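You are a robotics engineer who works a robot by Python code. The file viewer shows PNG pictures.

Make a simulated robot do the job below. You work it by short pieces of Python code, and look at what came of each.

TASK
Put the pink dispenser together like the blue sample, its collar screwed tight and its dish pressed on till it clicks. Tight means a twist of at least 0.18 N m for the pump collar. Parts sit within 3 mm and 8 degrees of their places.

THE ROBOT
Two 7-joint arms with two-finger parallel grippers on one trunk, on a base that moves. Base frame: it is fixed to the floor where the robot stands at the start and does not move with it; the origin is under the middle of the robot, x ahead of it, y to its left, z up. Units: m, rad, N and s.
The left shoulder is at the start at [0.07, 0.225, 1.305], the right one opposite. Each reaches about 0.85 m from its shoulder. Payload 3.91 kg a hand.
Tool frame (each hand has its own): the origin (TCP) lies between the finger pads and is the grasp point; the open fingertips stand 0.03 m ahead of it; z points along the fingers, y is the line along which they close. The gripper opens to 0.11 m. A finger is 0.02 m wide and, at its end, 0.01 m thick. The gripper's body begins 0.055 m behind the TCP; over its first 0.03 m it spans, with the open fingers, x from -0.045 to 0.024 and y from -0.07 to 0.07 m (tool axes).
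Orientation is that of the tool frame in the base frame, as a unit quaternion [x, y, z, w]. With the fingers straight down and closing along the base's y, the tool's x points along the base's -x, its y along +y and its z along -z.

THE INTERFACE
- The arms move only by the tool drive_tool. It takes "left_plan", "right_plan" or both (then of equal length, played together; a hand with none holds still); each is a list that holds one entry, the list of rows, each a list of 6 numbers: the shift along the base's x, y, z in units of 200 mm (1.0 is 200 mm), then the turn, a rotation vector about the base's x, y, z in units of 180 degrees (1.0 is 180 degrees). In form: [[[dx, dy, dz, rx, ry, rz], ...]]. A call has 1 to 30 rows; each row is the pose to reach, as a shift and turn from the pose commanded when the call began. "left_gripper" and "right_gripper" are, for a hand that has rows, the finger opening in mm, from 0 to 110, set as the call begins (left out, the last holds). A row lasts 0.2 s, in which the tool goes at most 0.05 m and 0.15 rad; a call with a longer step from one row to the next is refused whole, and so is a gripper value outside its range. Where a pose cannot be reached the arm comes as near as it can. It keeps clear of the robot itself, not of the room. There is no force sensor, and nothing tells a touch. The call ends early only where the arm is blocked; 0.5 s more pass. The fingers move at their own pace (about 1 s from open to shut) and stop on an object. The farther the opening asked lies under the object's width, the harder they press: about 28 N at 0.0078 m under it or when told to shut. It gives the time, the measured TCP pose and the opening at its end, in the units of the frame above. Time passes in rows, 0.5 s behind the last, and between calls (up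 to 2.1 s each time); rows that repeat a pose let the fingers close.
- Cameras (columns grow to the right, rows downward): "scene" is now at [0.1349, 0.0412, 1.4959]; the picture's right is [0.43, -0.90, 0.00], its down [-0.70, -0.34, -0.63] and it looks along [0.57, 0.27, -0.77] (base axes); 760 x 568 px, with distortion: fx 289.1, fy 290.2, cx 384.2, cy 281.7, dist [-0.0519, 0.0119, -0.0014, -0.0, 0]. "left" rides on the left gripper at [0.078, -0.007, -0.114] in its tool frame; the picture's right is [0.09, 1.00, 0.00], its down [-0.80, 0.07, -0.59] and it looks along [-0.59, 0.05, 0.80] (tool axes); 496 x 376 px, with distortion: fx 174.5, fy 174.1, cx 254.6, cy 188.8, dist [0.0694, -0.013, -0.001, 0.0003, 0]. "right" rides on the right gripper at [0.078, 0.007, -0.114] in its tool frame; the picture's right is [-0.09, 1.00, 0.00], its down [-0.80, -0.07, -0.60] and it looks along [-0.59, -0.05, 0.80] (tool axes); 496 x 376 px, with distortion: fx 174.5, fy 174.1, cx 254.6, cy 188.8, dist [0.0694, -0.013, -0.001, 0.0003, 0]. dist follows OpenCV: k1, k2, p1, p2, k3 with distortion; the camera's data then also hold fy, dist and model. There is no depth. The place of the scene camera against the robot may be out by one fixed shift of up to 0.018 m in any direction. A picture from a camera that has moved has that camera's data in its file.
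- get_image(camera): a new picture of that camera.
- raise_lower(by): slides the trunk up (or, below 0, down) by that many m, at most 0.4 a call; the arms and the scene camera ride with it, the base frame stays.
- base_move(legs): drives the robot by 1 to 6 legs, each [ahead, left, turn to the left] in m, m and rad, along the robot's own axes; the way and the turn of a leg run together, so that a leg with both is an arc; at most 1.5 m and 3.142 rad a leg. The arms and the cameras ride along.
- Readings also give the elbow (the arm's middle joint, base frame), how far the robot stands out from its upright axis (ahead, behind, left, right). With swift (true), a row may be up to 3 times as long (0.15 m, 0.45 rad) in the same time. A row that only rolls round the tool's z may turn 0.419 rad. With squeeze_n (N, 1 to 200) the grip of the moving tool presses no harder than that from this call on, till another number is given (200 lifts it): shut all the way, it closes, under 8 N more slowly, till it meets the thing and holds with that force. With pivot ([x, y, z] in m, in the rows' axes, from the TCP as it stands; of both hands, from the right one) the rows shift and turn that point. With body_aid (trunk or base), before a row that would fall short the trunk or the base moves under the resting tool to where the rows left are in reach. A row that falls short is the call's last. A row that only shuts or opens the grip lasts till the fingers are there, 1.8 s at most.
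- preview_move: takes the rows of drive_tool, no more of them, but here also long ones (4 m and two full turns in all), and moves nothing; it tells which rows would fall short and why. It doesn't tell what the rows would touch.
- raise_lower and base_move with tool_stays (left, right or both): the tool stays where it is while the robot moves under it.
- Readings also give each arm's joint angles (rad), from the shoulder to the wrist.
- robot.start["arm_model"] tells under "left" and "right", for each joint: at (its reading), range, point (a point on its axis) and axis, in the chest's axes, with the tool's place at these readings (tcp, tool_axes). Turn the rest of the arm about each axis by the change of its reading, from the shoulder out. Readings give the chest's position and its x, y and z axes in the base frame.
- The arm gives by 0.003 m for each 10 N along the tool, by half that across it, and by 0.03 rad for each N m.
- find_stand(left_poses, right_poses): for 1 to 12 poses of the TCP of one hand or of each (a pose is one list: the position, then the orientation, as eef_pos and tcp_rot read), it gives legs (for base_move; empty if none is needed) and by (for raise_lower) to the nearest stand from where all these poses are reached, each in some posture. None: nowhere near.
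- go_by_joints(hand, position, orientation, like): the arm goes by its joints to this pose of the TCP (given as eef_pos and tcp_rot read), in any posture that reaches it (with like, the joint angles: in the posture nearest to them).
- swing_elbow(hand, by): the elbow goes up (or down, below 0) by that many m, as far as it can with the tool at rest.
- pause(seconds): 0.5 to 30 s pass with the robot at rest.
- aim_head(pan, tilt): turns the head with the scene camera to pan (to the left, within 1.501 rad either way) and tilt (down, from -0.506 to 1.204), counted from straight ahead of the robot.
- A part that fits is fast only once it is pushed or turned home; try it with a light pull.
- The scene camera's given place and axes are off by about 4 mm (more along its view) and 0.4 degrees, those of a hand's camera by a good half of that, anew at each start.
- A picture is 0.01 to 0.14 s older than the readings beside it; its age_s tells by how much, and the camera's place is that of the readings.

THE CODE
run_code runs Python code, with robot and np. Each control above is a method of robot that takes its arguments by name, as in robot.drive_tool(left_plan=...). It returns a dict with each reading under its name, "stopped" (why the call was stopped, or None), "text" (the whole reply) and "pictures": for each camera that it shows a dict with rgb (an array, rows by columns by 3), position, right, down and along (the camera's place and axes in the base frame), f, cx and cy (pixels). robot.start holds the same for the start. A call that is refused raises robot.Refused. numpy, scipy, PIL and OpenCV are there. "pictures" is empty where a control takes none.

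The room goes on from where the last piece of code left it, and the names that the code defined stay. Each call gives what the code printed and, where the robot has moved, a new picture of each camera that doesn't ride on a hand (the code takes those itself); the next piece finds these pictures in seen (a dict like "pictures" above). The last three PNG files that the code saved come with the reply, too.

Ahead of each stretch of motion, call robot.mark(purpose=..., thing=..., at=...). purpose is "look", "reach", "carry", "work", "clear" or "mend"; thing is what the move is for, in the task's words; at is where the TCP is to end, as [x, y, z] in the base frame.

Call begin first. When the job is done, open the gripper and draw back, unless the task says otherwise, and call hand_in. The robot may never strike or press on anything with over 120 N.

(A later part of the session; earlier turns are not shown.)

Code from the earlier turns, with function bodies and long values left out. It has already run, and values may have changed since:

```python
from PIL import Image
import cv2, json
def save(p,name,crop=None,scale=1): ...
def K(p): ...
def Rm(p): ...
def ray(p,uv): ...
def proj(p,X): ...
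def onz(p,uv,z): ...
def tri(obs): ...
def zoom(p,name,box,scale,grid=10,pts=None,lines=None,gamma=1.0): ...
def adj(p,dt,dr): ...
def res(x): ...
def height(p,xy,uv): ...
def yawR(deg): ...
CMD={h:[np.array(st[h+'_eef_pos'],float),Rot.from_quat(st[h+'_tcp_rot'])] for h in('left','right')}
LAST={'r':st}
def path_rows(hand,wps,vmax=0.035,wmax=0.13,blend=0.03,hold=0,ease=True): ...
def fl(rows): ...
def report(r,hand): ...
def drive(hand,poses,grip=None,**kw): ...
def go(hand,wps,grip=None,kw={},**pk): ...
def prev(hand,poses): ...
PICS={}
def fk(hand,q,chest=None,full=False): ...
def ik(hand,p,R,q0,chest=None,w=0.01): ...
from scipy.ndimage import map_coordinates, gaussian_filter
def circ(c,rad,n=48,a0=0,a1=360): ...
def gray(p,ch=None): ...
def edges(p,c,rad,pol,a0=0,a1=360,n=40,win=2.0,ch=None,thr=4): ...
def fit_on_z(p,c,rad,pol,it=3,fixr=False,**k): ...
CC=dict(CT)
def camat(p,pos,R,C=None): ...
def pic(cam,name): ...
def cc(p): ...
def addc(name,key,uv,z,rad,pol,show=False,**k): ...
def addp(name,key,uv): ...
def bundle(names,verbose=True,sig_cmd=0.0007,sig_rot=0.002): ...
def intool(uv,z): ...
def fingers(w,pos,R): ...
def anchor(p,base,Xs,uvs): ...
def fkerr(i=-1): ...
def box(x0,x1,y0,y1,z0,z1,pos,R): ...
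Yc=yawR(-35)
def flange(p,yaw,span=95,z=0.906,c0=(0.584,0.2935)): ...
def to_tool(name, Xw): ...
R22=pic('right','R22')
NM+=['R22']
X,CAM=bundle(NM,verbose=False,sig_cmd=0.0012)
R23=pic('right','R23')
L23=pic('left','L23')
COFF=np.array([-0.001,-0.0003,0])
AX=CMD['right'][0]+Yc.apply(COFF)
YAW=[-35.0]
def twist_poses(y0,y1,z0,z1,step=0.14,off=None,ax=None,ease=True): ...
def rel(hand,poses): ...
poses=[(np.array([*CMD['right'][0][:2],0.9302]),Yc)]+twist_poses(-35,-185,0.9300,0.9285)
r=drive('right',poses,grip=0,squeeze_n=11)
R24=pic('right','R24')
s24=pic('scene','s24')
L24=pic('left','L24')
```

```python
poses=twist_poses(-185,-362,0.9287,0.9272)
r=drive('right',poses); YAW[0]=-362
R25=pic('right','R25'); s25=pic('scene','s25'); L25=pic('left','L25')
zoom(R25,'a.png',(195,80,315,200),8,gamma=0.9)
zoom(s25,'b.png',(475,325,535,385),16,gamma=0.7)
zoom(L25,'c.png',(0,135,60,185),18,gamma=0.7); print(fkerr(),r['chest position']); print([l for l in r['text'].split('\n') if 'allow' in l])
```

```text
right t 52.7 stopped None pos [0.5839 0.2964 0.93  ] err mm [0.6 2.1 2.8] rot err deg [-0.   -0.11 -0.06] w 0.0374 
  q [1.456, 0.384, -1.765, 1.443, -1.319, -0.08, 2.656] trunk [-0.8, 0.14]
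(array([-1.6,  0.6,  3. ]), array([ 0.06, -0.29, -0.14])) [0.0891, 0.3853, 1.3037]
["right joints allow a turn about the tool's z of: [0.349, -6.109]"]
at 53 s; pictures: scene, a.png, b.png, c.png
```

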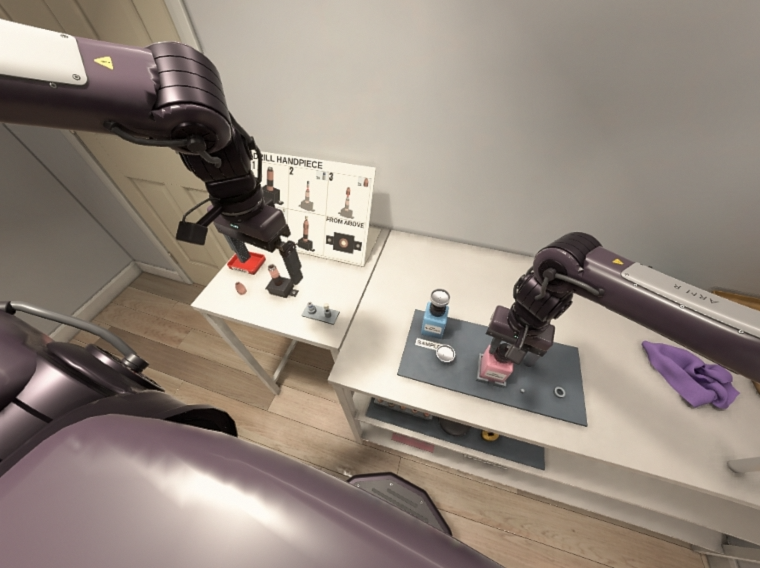

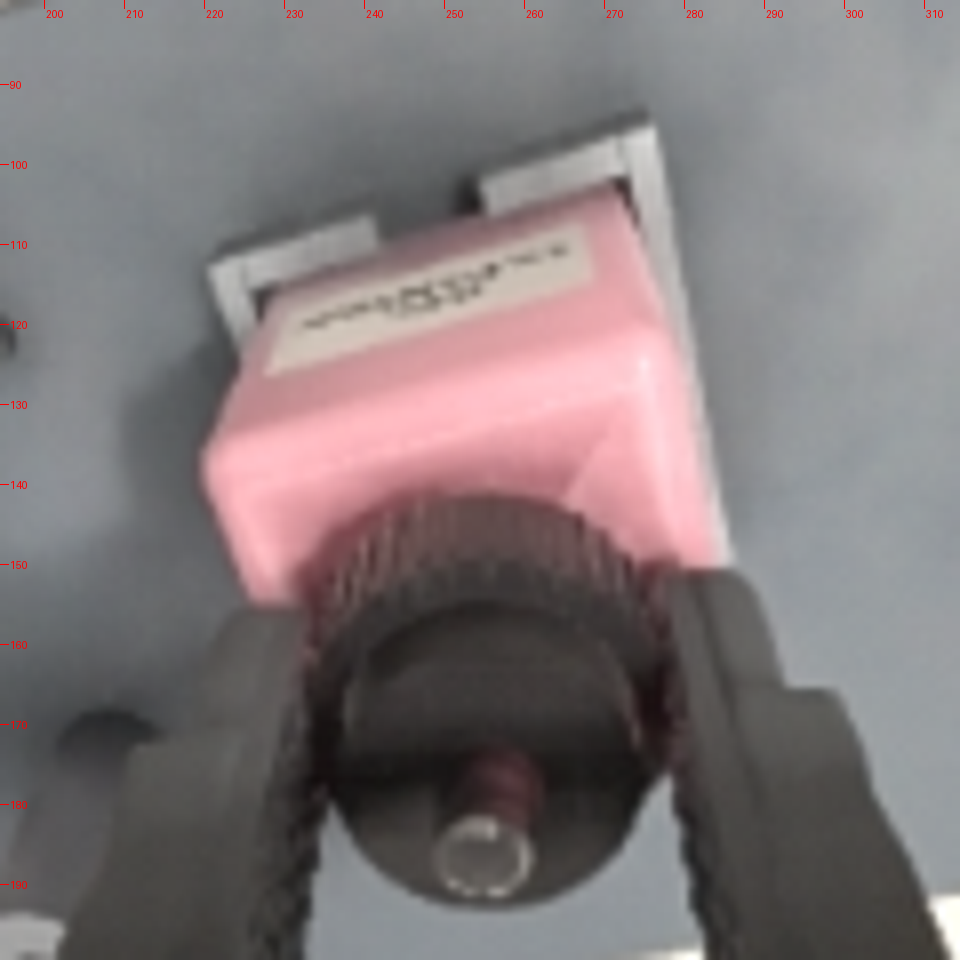

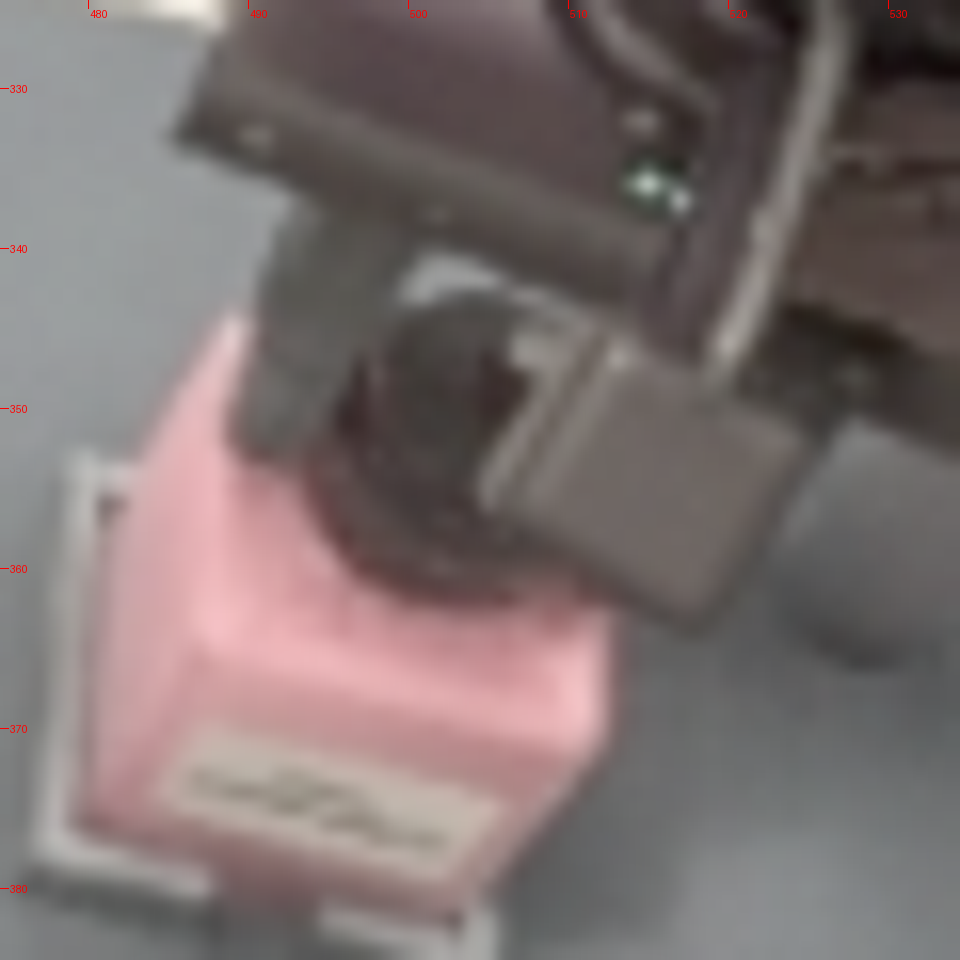

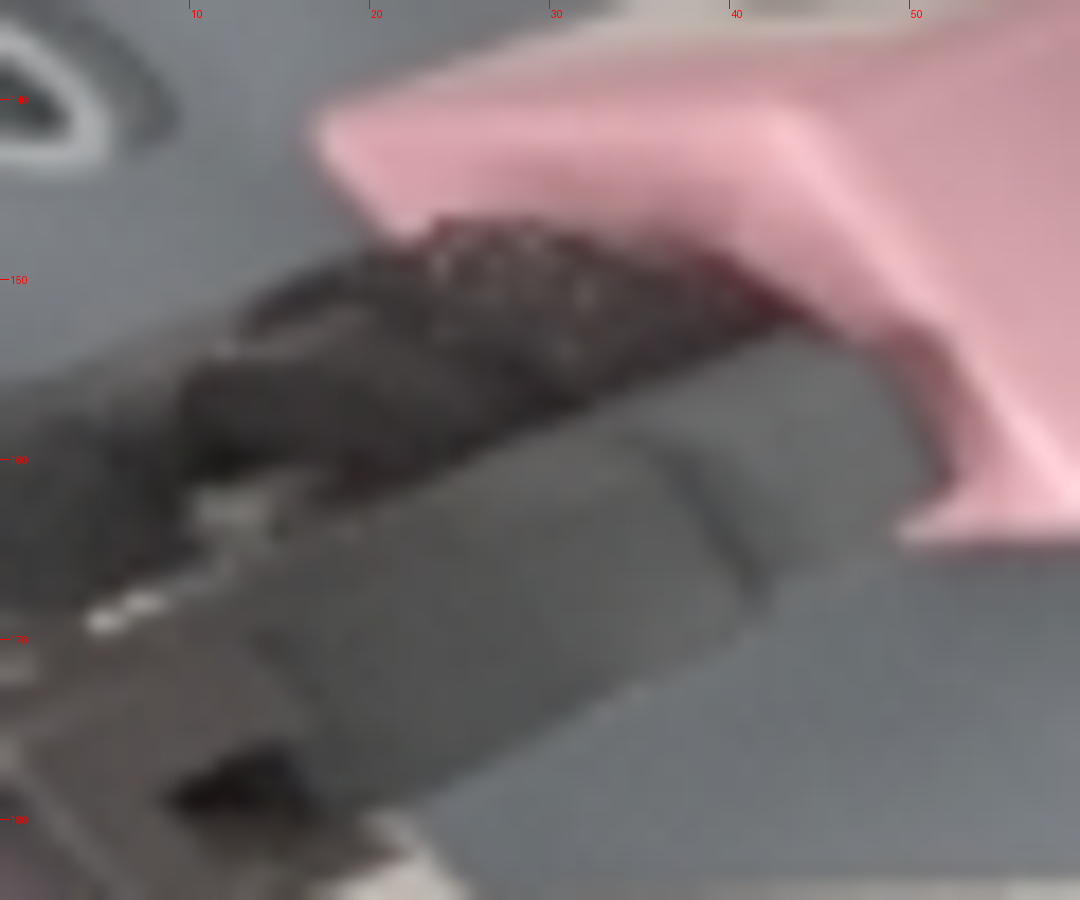

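```python
AX=np.array([0.5843,0.2942,0]); COFF=np.zeros(3)
def regrip(y0,y1,z,grip=52):
    p=np.array([AX[0],AX[1],z])
    poses=[(p,yawR(y0))]*3+twist_poses(y0,y1,z,z,step=0.40)
    r=drive('right',poses,grip=grip); YAW[0]=y1; return r
r=regrip(-362,-42,0.9295)
R26=pic('right','R26'); s26=pic('scene','s26'); L26=pic('left','L26')
zoom(R26,'a.png',(195,80,315,200),8,gamma=0.8)
zoom(L26,'c.png',(0,135,60,185),18,gamma=0.7); print(fkerr(),r['chest position']); print([l for l in r['text'].split('\n') if 'allow' in l])
```

```text
right t 56.6 stopped None pos [0.5828 0.2969 0.929 ] err mm [-1.5  2.7 -0.5] rot err deg [-0.15 -0.07  0.06] w 0.0526 
  q [1.827, 0.215, -2.33, 1.555, -0.871, 0.258, -2.656] trunk [-0.8, 0.14]
(array([-5.3,  0. ,  0.4]), array([-0.02, -0.11,  0.06])) [0.0896, 0.3866, 1.3039]
["right joints allow a turn about the tool's z of: [5.934, -0.524]"]
at 57 s; pictures: scene, a.png, c.png
```

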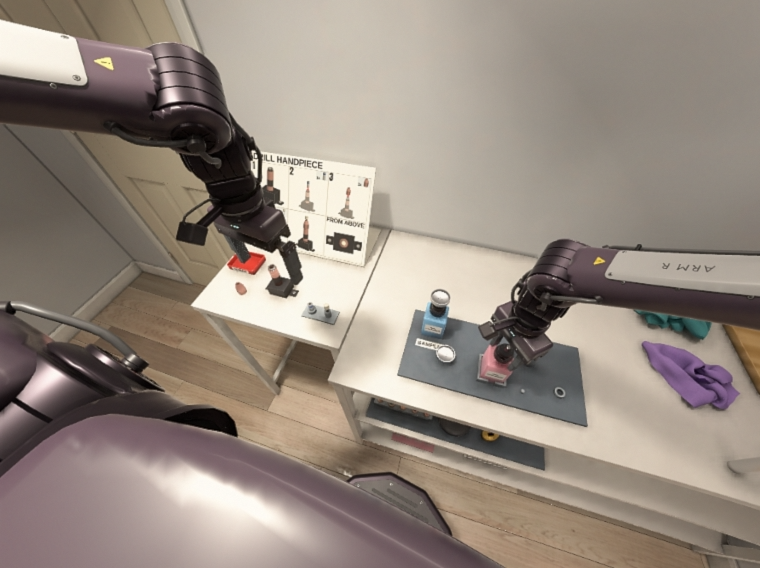

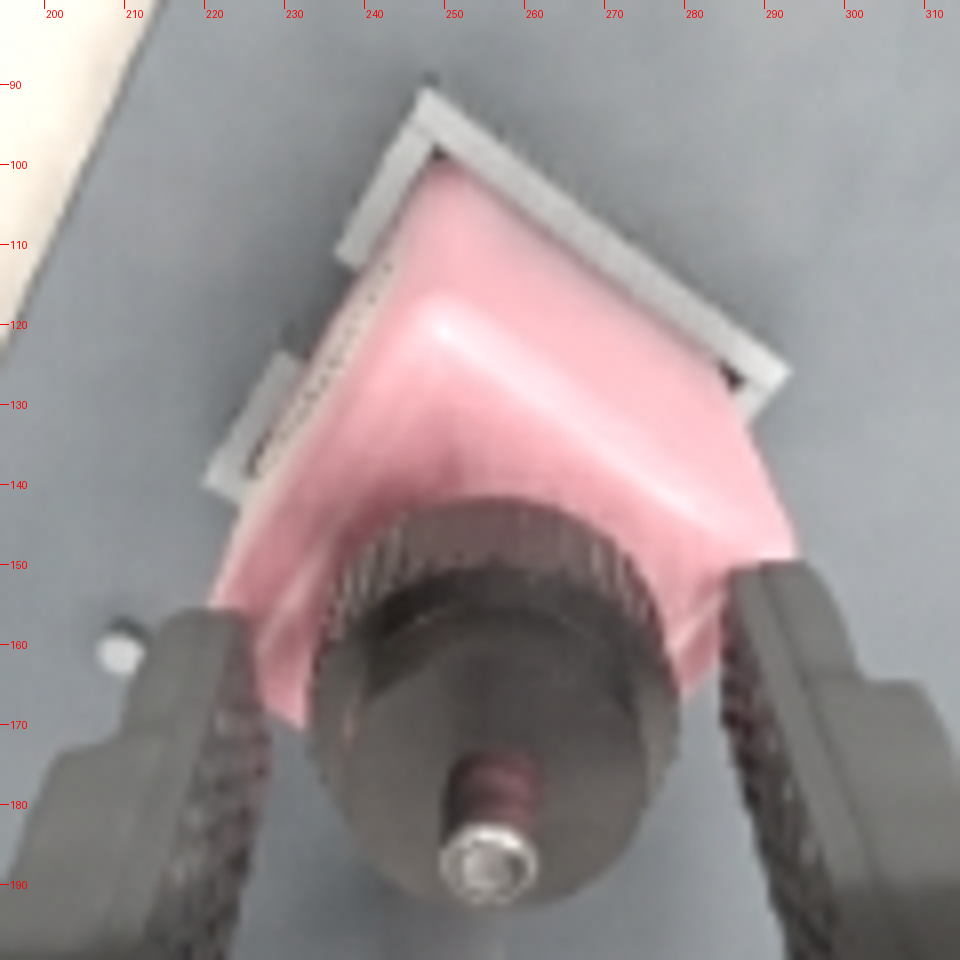

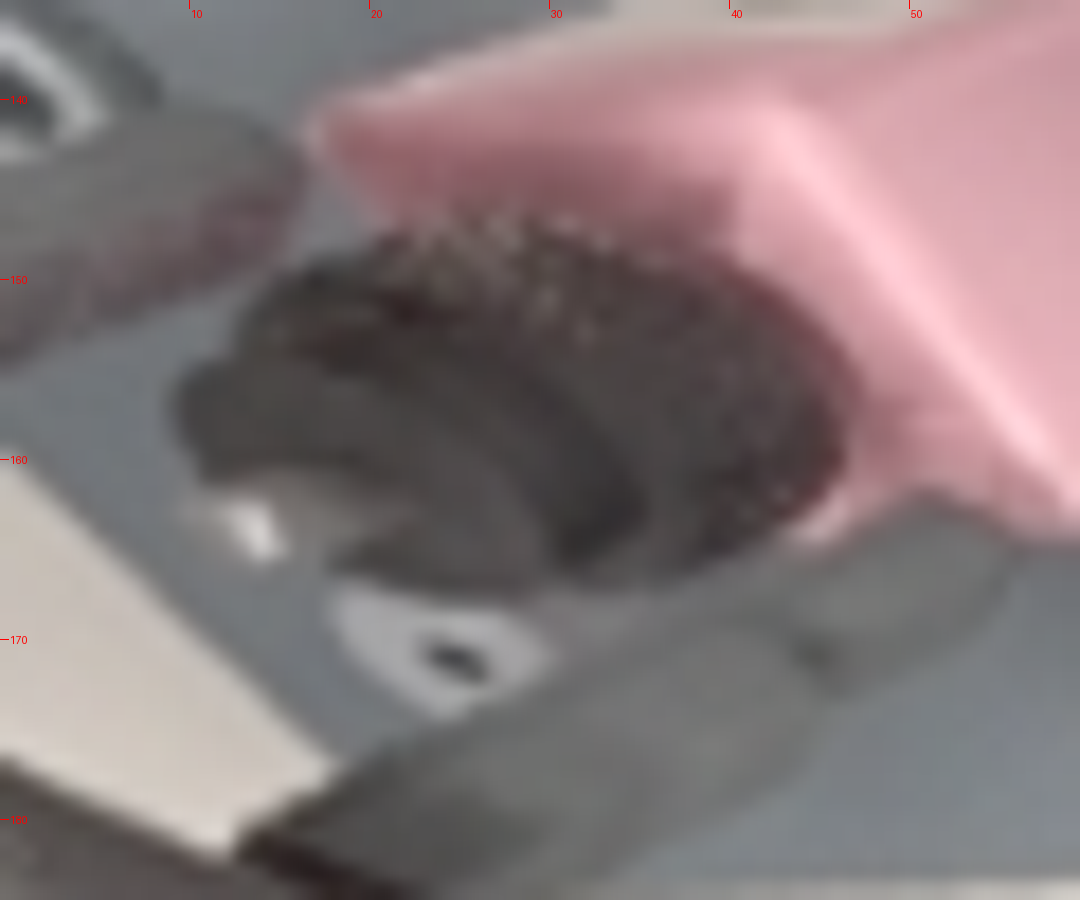

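```python
p=np.array([AX[0],AX[1],0.9295])
poses=[(p,yawR(-42))]*5+twist_poses(-42,-202,0.9293,0.9278)
r=drive('right',poses,grip=0,squeeze_n=11); YAW[0]=-202
R27=pic('right','R27'); s27=pic('scene','s27'); L27=pic('left','L27')
zoom(R27,'a.png',(195,80,315,200),8,gamma=0.8)
zoom(L27,'c.png',(0,135,60,185),18,gamma=0.7); print(fkerr(),r['chest position'],r['right_tcp_rot'])
```

```text
right t 63.2 stopped None pos [0.5824 0.2964 0.9279] err mm [-1.9  2.2  0.1] rot err deg [-0.07  0.25  0.1 ] w 0.0383 
  q [1.484, 0.379, -1.808, 1.45, -1.293, -0.049, -0.124] trunk [-0.8, 0.14]
(array([-3.4,  0.3,  2. ]), array([ 0.05, -0.06, -0.04])) [0.0892, 0.3863, 1.3039] [0.982, -0.19, -0.002, 0.001]
at 63 s; pictures: scene, a.png, c.png
```

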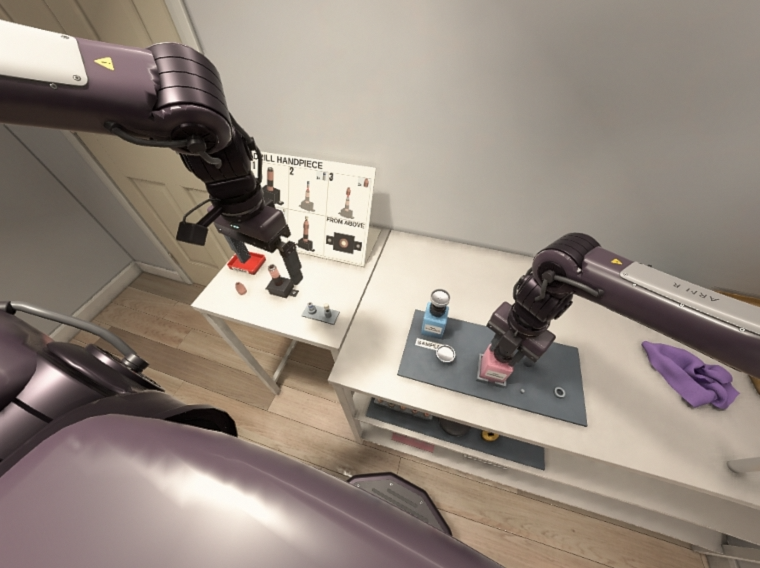

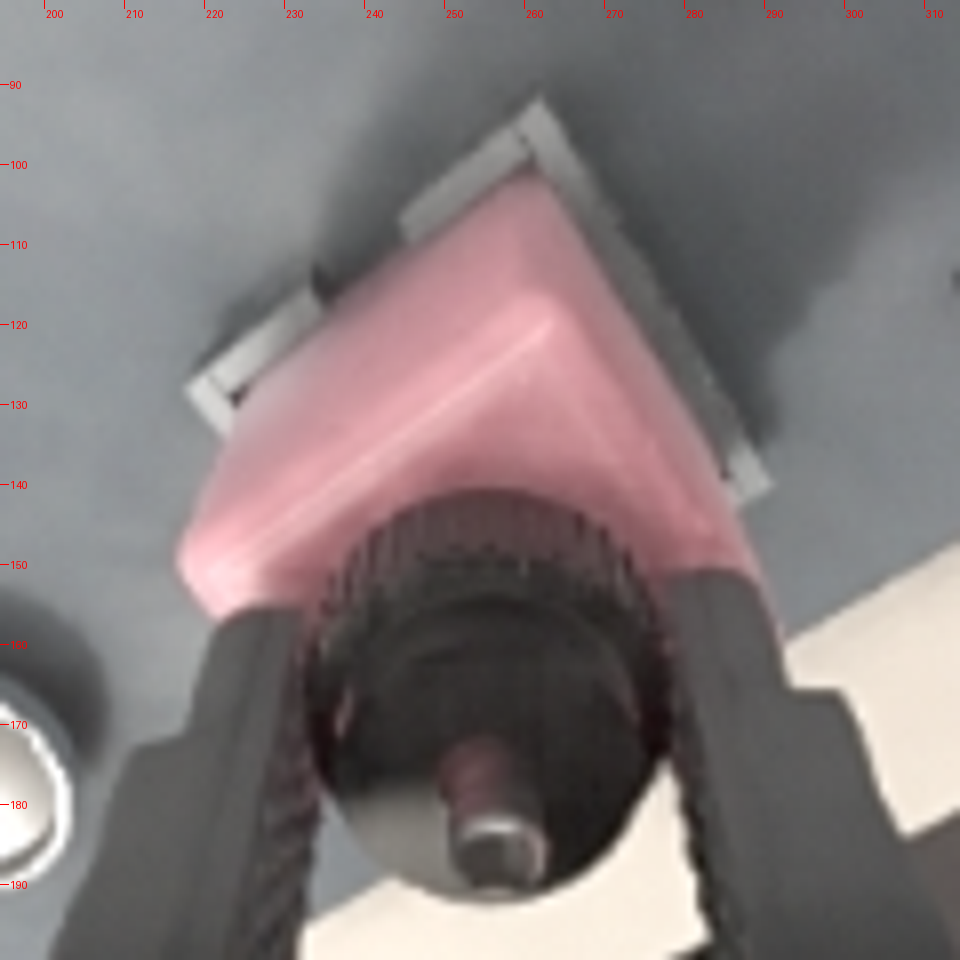

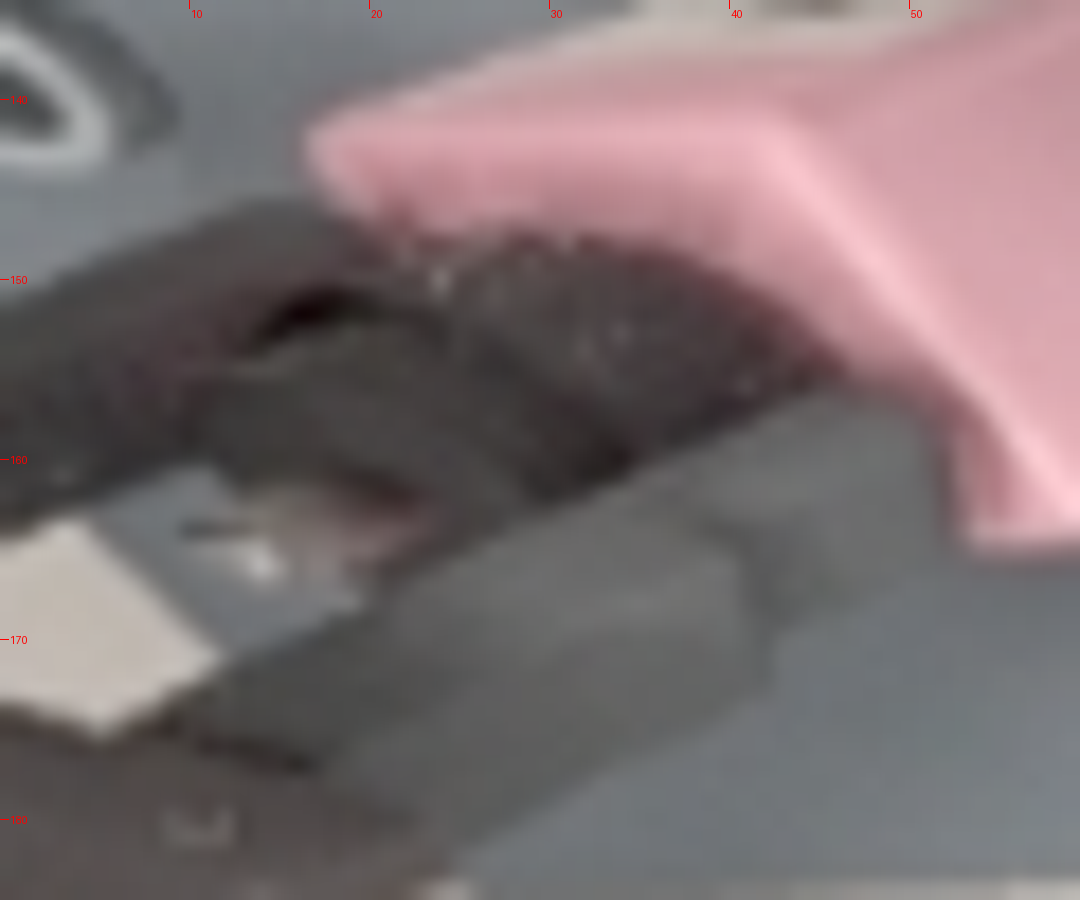

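```python
def collar_tool(p):
    q=dict(CC); q['rgb']=p['rgb']
    def circT(c,rad,a0,a1,n=40): 
        a=np.radians(np.linspace(a0,a1,n)); return np.c_[c[0]+rad*np.cos(a),c[1]+rad*np.sin(a),np.full(n,c[2])]
    c,rr,sd,E=fit_on_z(q,[-0.001,0,0.0368],0.0195,+1,a0=-50,a1=50,win=2,fixr=True,it=4,ch=[1,0,0])
    return q,c
def ribs(p,show=False):
    q,c=collar_tool(p); ang=np.arange(-65,65.01,0.5); rows=[]
    for z in np.arange(0.021,0.0351,0.001):
        a=np.radians(ang); uv=proj(q,np.c_[c[0]+0.0195*np.cos(a),c[1]+0.0195*np.sin(a),np.full(len(a),z)])
        rows.append(map_coordinates(gray(p),[uv[:,1],uv[:,0]],order=3))
    rows=np.array(rows); pr=rows.mean(0); pr=pr-gaussian_filter(pr,8)
    return ang,pr,rows,c
ims=[]
for n in('R21','R22','R23','R24','R25','R26','R27'):
    ang,pr,rows,c=ribs(PICS[n]); w=np.hanning(len(ang))
    Ns=np.arange(24,100); F=np.array([np.sum(pr*w*np.exp(-1j*N*np.radians(ang))) for N in Ns])/w.sum()
    k=np.argsort(-abs(F))[:4]; print(n,np.round(c*1e3,2),[(int(Ns[i]),round(abs(F[i]),2),int(np.degrees(np.angle(F[i])))) for i in k])
    rr=rows-gaussian_filter(rows,(0,8)); ims.append(np.clip(128+rr*14,0,255)); ims.append(np.zeros((2,len(ang))))
Image.fromarray(np.vstack(ims).astype(np.uint8)).resize((261*4,119*6),Image.BICUBIC).save('a.png')
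```

```text
R21 [-1.53 -0.16 36.8 ] [(31, np.float64(1.45), -175), (32, np.float64(1.36), -165), (36, np.float64(1.25), -34), (26, np.float64(1.11), 49)]
R22 [-1.79 -0.15 36.8 ] [(31, np.float64(1.3), -171), (36, np.float64(1.24), -29), (32, np.float64(1.16), -159), (35, np.float64(1.1), -37)]
R23 [-1.79 -0.07 36.8 ] [(31, np.float64(1.47), -164), (32, np.float64(1.29), -160), (30, np.float64(1.17), -171), (36, np.float64(1.13), -5)]
R24 [-2.03 -0.32 36.8 ] [(31, np.float64(1.06), -177), (36, np.float64(1.06), -18), (32, np.float64(0.92), -165), (37, np.float64(0.91), -10)]
R25 [-2.25  0.16 36.8 ] [(36, np.float64(1.51), 57), (35, np.float64(1.39), 56), (31, np.float64(1.38), -103), (30, np.float64(1.34), -110)]
R26 [-2.78  0.66 36.8 ] [(31, np.float64(1.5), -89), (32, np.float64(1.37), -86), (36, np.float64(1.2), 72), (30, np.float64(1.13), -92)]
R27 [-1.58 -0.3  36.8 ] [(36, np.float64(1.27), -19), (35, np.float64(1.1), -27), (37, np.float64(1.08), -12), (31, np.float64(1.01), 177)]
at 63 s; pictures: a.png
```

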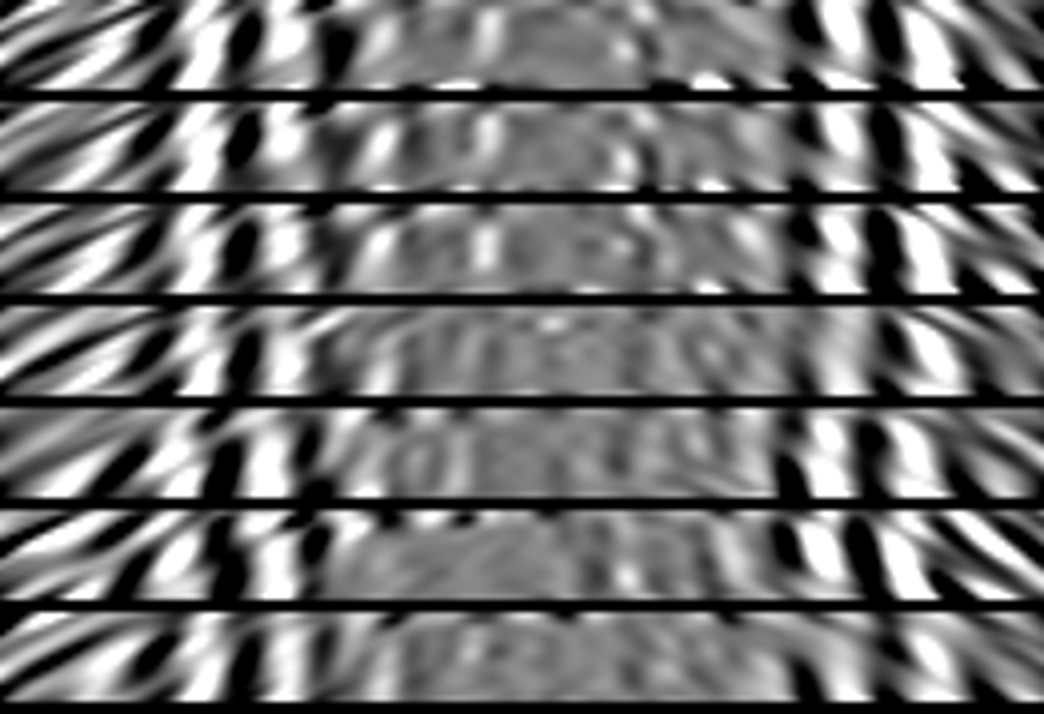

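```python
poses=twist_poses(-202,-287,0.9278,0.9271)
r=drive('right',poses); YAW[0]=-287
R28=pic('right','R28'); s28=pic('scene','s28'); L28=pic('left','L28')
zoom(R28,'a.png',(195,80,315,200),8,gamma=0.8)
print(fkerr(),r['chest position'],r['right_tcp_rot'])
ang,pr,rows,c=ribs(R28); w=np.hanning(len(ang)); print(c,[(N,int(np.degrees(np.angle(np.sum(pr*w*np.exp(-1j*N*np.radians(ang))))))) for N in (31,36)])
```

```text
right t 65.8 stopped None pos [0.5825 0.2957 0.9287] err mm [-1.8  1.5  1.6] rot err deg [0.18 0.14 0.01] w 0.0385 
  q [1.484, 0.382, -1.812, 1.452, -1.286, -0.047, 1.358] trunk [-0.8, 0.14]
(array([-3.5, -0.2,  1.6]), array([ 0.25, -0.04, -0.02])) [0.0894, 0.3866, 1.3038] [-0.595, 0.804, 0.002, 0.0]
[-0.0016 -0.0004  0.0368] [(31, 168), (36, -45)]
at 66 s; pictures: scene, a.png
```

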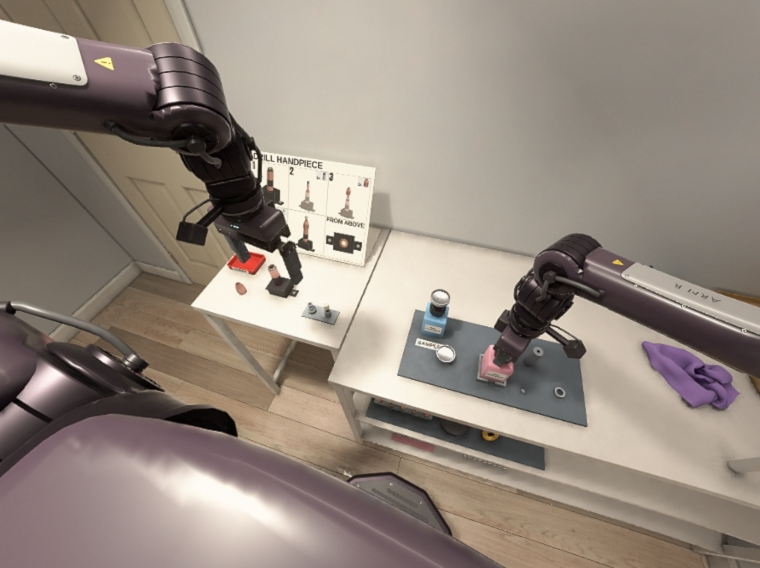

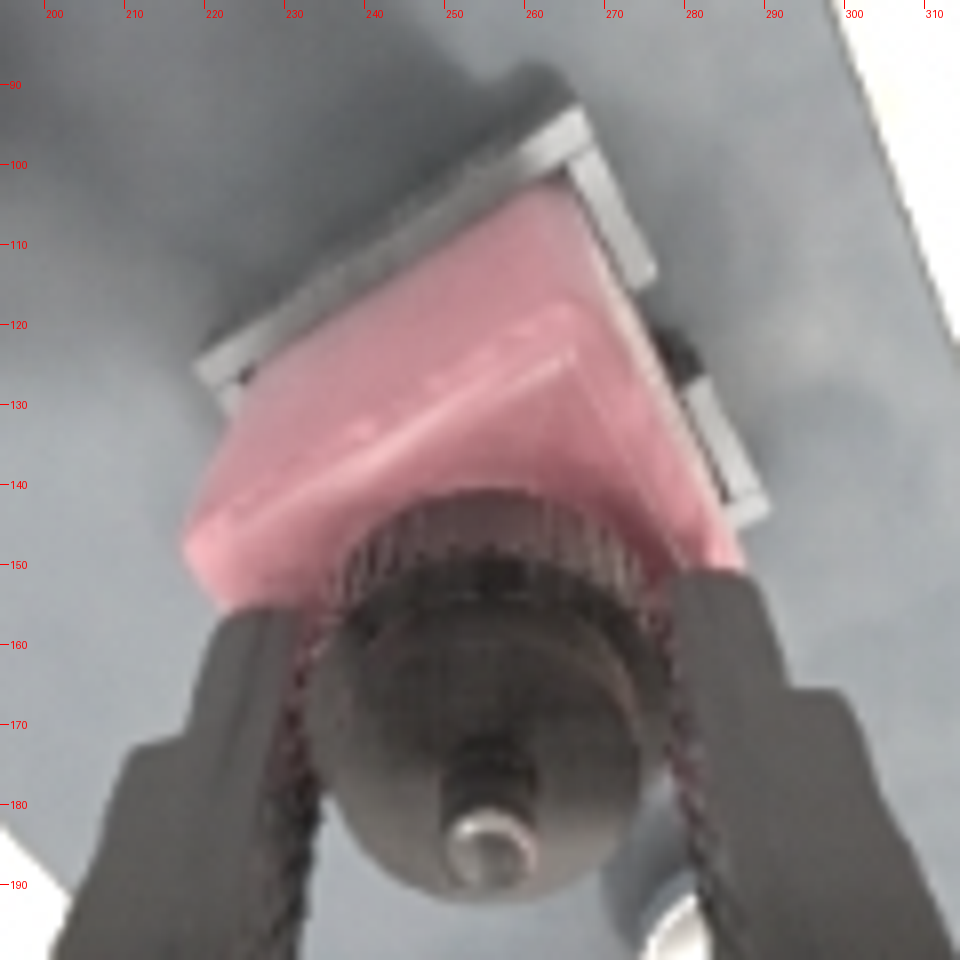

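```python
def reg(p,ref,box):
    x0,y0,x1,y1=box
    a=gray(ref)[y0:y1,x0:x1].astype(np.float32); b=gray(p)[y0:y1,x0:x1].astype(np.float32)
    Wm=np.eye(2,3,dtype=np.float32)
    _,Wm=cv2.findTransformECC(a,b,Wm,cv2.MOTION_TRANSLATION,(3,200,1e-6),None,1); return Wm[:,2]
def strip(names,ref,rbox,box,scale,name,cols=3,gamma=0.6):
    tiles=[]
    for n in names:
        p=PICS[n]; d=reg(p,PICS[ref],rbox); print(n,d)
        x0,y0,x1,y1=box
        Mx=np.array([[1/scale,0,x0+d[0]-0.5+0.5/scale],[0,1/scale,y0+d[1]-0.5+0.5/scale]])
        t=cv2.warpAffine(p['rgb'],Mx,((x1-x0)*scale,(y1-y0)*scale),flags=cv2.INTER_CUBIC|cv2.WARP_INVERSE_MAP)
        t=(255*(t/255.)**gamma).astype(np.uint8)
        for u in range((x0//5+1)*5,x1,5): t[::3,int((u-x0+.5)*scale)]=(0,255,0)
        cv2.putText(t,n,(3,14),0,0.5,(255,255,0),1); tiles.append(t)
    while len(tiles)%cols: tiles.append(np.zeros_like(tiles[0]))
    Image.fromarray(np.vstack([np.hstack(tiles[i:i+cols]) for i in range(0,len(tiles),cols)])).save(name)
strip(['L23','L24','L25','L26','L27','L28'],'L23',(40,120,100,146),(5,140,55,172),12,'a.png',cols=2)
```

```text
L23 [ 0. -0.]
L24 [0.5355 0.5996]
L25 [0.1868 0.3185]
L26 [0.0212 0.2273]
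L27 [0.1788 0.4666]
L28 [-0.2067  0.2265]
at 66 s; pictures: a.png
```

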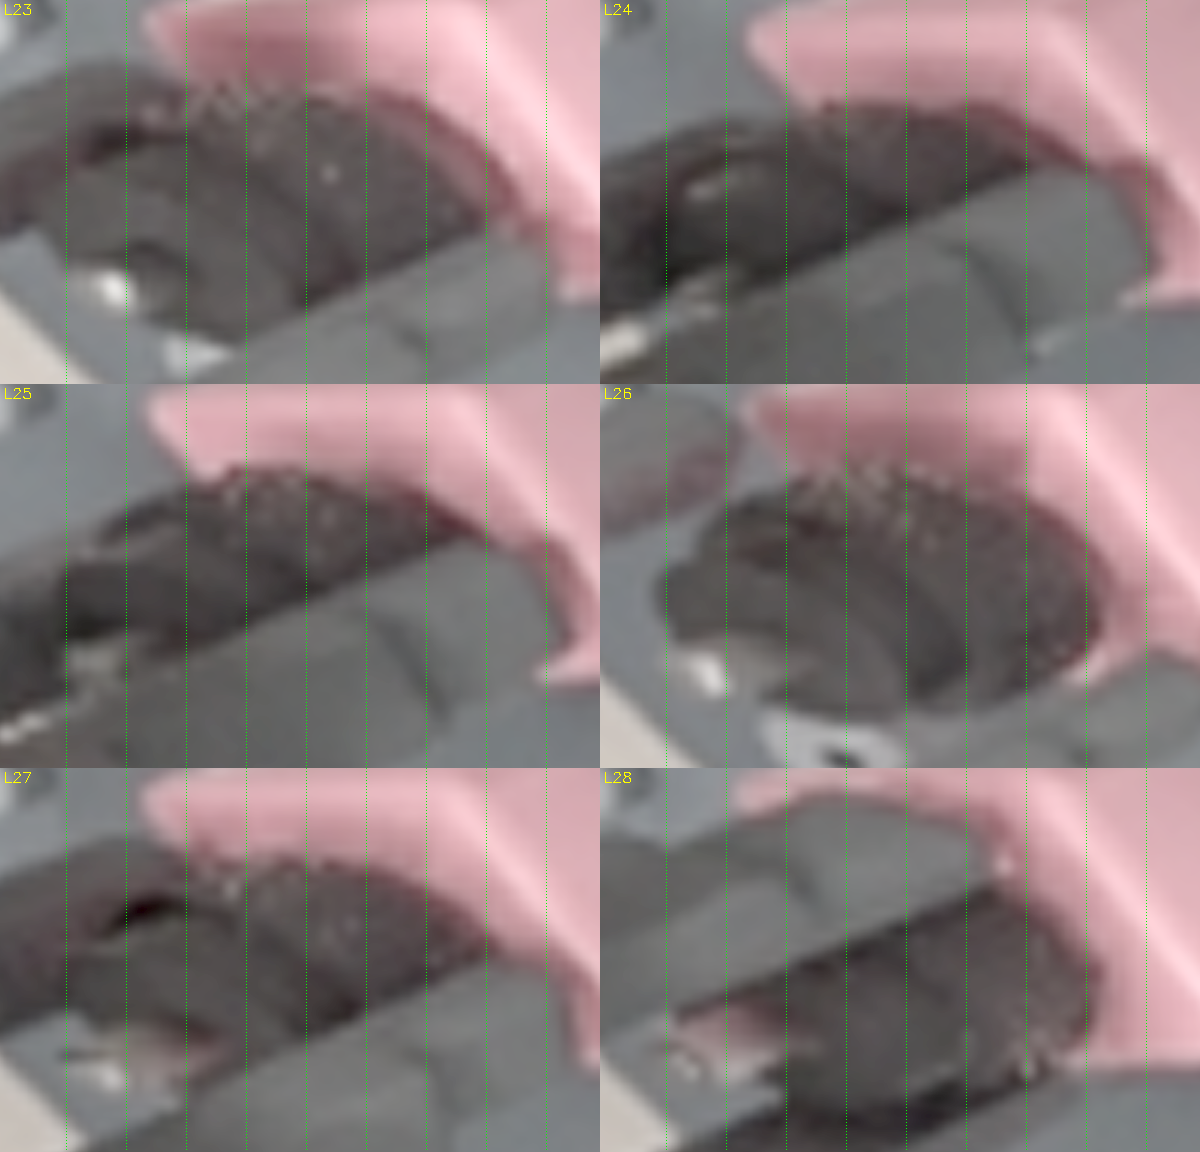

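```python
poses=twist_poses(-287,-365,0.9271,0.9265)
r=drive('right',poses); YAW[0]=-365
R29=pic('right','R29'); s29=pic('scene','s29'); L29=pic('left','L29')
zoom(R29,'a.png',(195,80,315,200),8,gamma=0.8)
print(fkerr(),r['chest position'],r['right_tcp_rot'])
ang,pr,rows,c=ribs(R29); w=np.hanning(len(ang)); print(c,[(N,int(np.degrees(np.angle(np.sum(pr*w*np.exp(-1j*N*np.radians(ang))))))) for N in (31,36)])
strip(['L25','L29'],'L23',(40,120,100,146),(5,135,65,172),10,'b.png',cols=2)
strip(['R25','R29'],'R25',(215,150,300,200),(210,88,295,200),7,'c.png',cols=2)
```

```text
right t 68.4 stopped None pos [0.5836 0.2951 0.9268] err mm [-0.7  0.9  0.3] rot err deg [-0.23  0.01 -0.16] w 0.0385 
  q [1.435, 0.386, -1.745, 1.436, -1.33, -0.101, 2.7] trunk [-0.8, 0.14]
(array([-3. , -0.3,  0.4]), array([-0.12, -0.32, -0.24])) [0.0905, 0.3843, 1.3044] [0.045, 0.999, -0.002, 0.0]
[-0.0016 -0.0001  0.0368] [(31, -172), (36, -3)]
L25 [0.1868 0.3185]
L29 [-0.1473  0.1504]
R25 [-0. -0.]
R29 [ 0.1242 -0.3946]
at 68 s; pictures: scene, a.png, b.png, c.png
```

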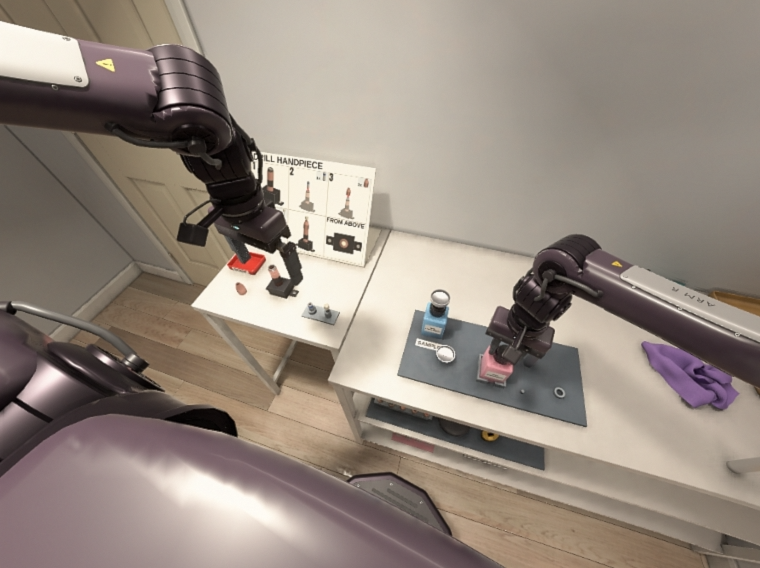

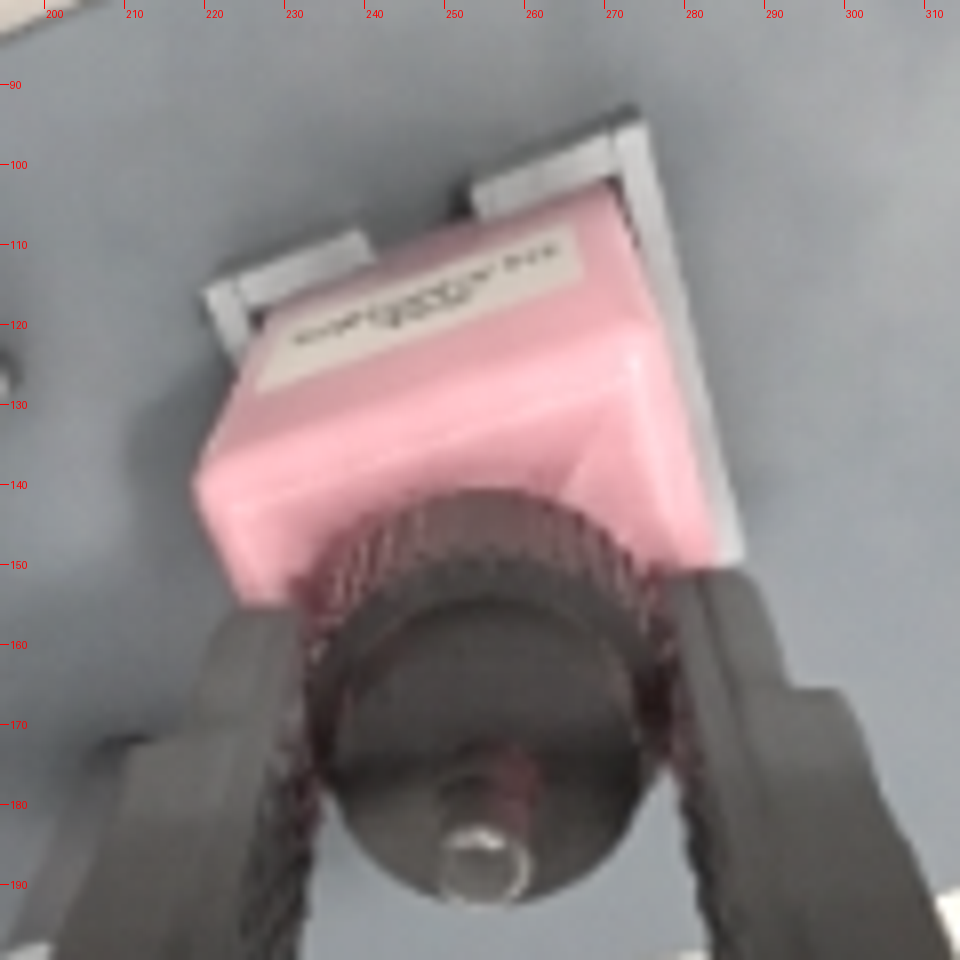

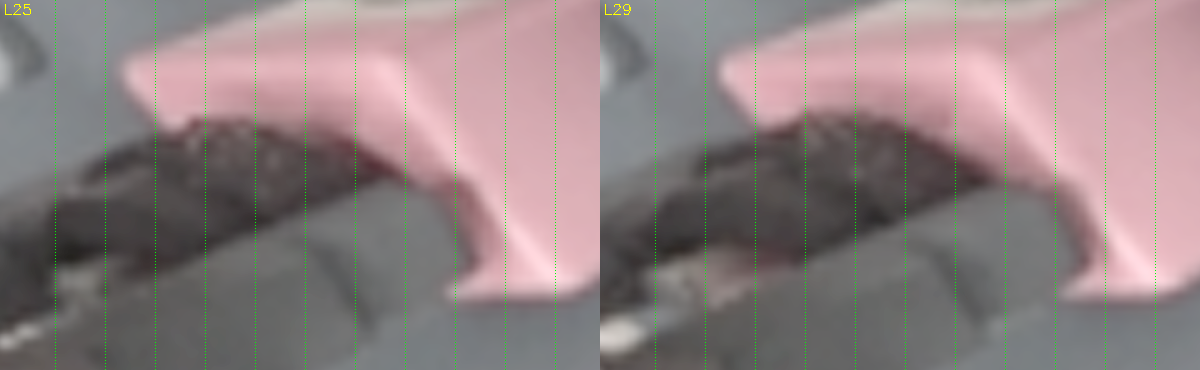

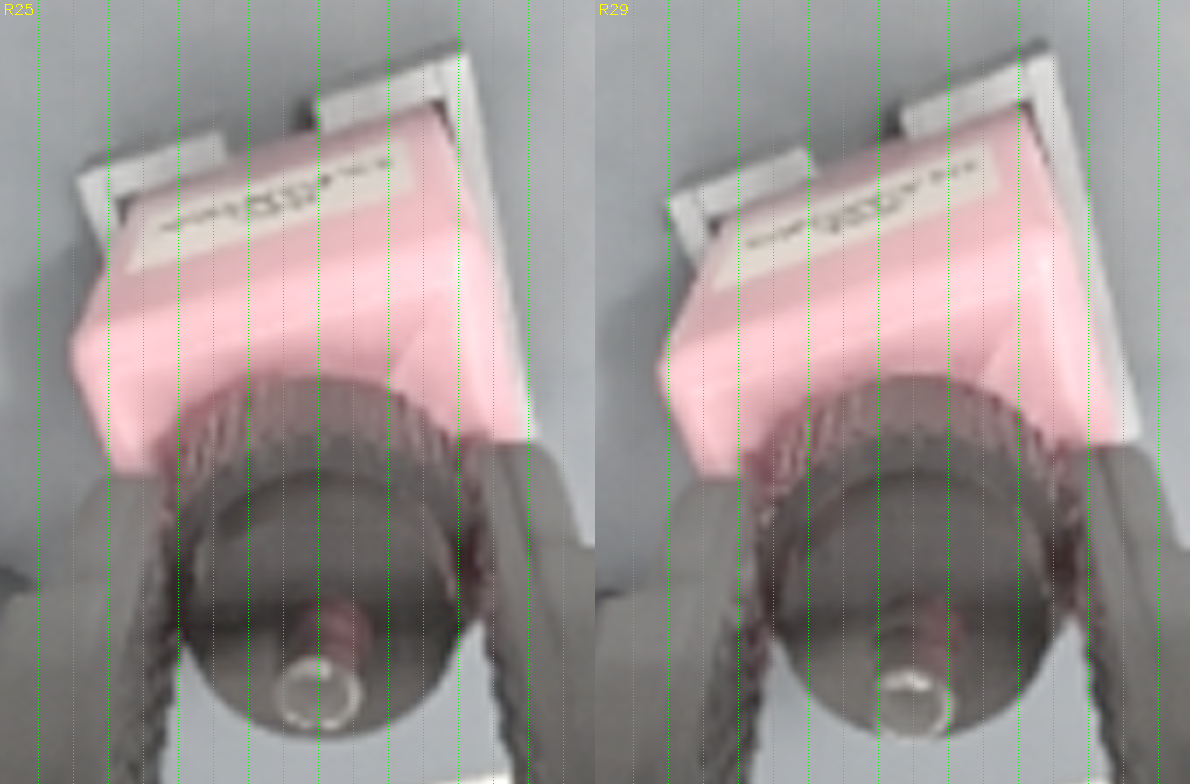

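```python
r=regrip(-365,-170,0.9268,grip=50)
R30=pic('right','R30'); L30=pic('left','L30')
def rep(p):
    ang,pr,rows,c=ribs(p); w=np.hanning(len(ang)); print(fkerr(),LAST['r']['chest position'],c,[(N,int(np.degrees(np.angle(np.sum(pr*w*np.exp(-1j*N*np.radians(ang))))))) for N in (31,36)])
rep(R30)
p=np.array([AX[0],AX[1],0.9268])
poses=[(p,yawR(-170))]*5+twist_poses(-170,-265,0.9267,0.9260)
r=drive('right',poses,grip=0,squeeze_n=11); YAW[0]=-265
R31=pic('right','R31'); s31=pic('scene','s31'); L31=pic('left','L31'); rep(R31)
zoom(R30,'a.png',(195,80,315,200),8,gamma=0.8)
zoom(R31,'b.png',(195,80,315,200),8,gamma=0.8)
```

```text
right t 71.7 stopped None pos [0.583  0.2958 0.9276] err mm [-1.3  1.6  0.8] rot err deg [-0.36  0.2   0.33] w 0.0504 
  q [1.751, 0.258, -2.224, 1.518, -0.977, 0.202, -0.499] trunk [-0.8, 0.14]
(array([-3.2, -0.1,  0.3]), array([-0.25, -0.01,  0.31])) [0.0906, 0.384, 1.3041] [-0.0035 -0.0014  0.0368] [(31, -23), (36, 123)]
right t 77.0 stopped None pos [0.5814 0.2947 0.9274] err mm [-2.9  0.5  1.4] rot err deg [0.16 0.01 0.43] w 0.0387 
  q [1.543, 0.365, -1.911, 1.468, -1.218, 0.009, 1.002] trunk [-0.8, 0.14]
(array([-4.3, -1. , -0.4]), array([ 0.12, -0.05,  0.46])) [0.0903, 0.3839, 1.3044] [-0.0029  0.0029  0.0368] [(31, 164), (36, 80)]
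at 77 s; pictures: scene, a.png, b.png
```

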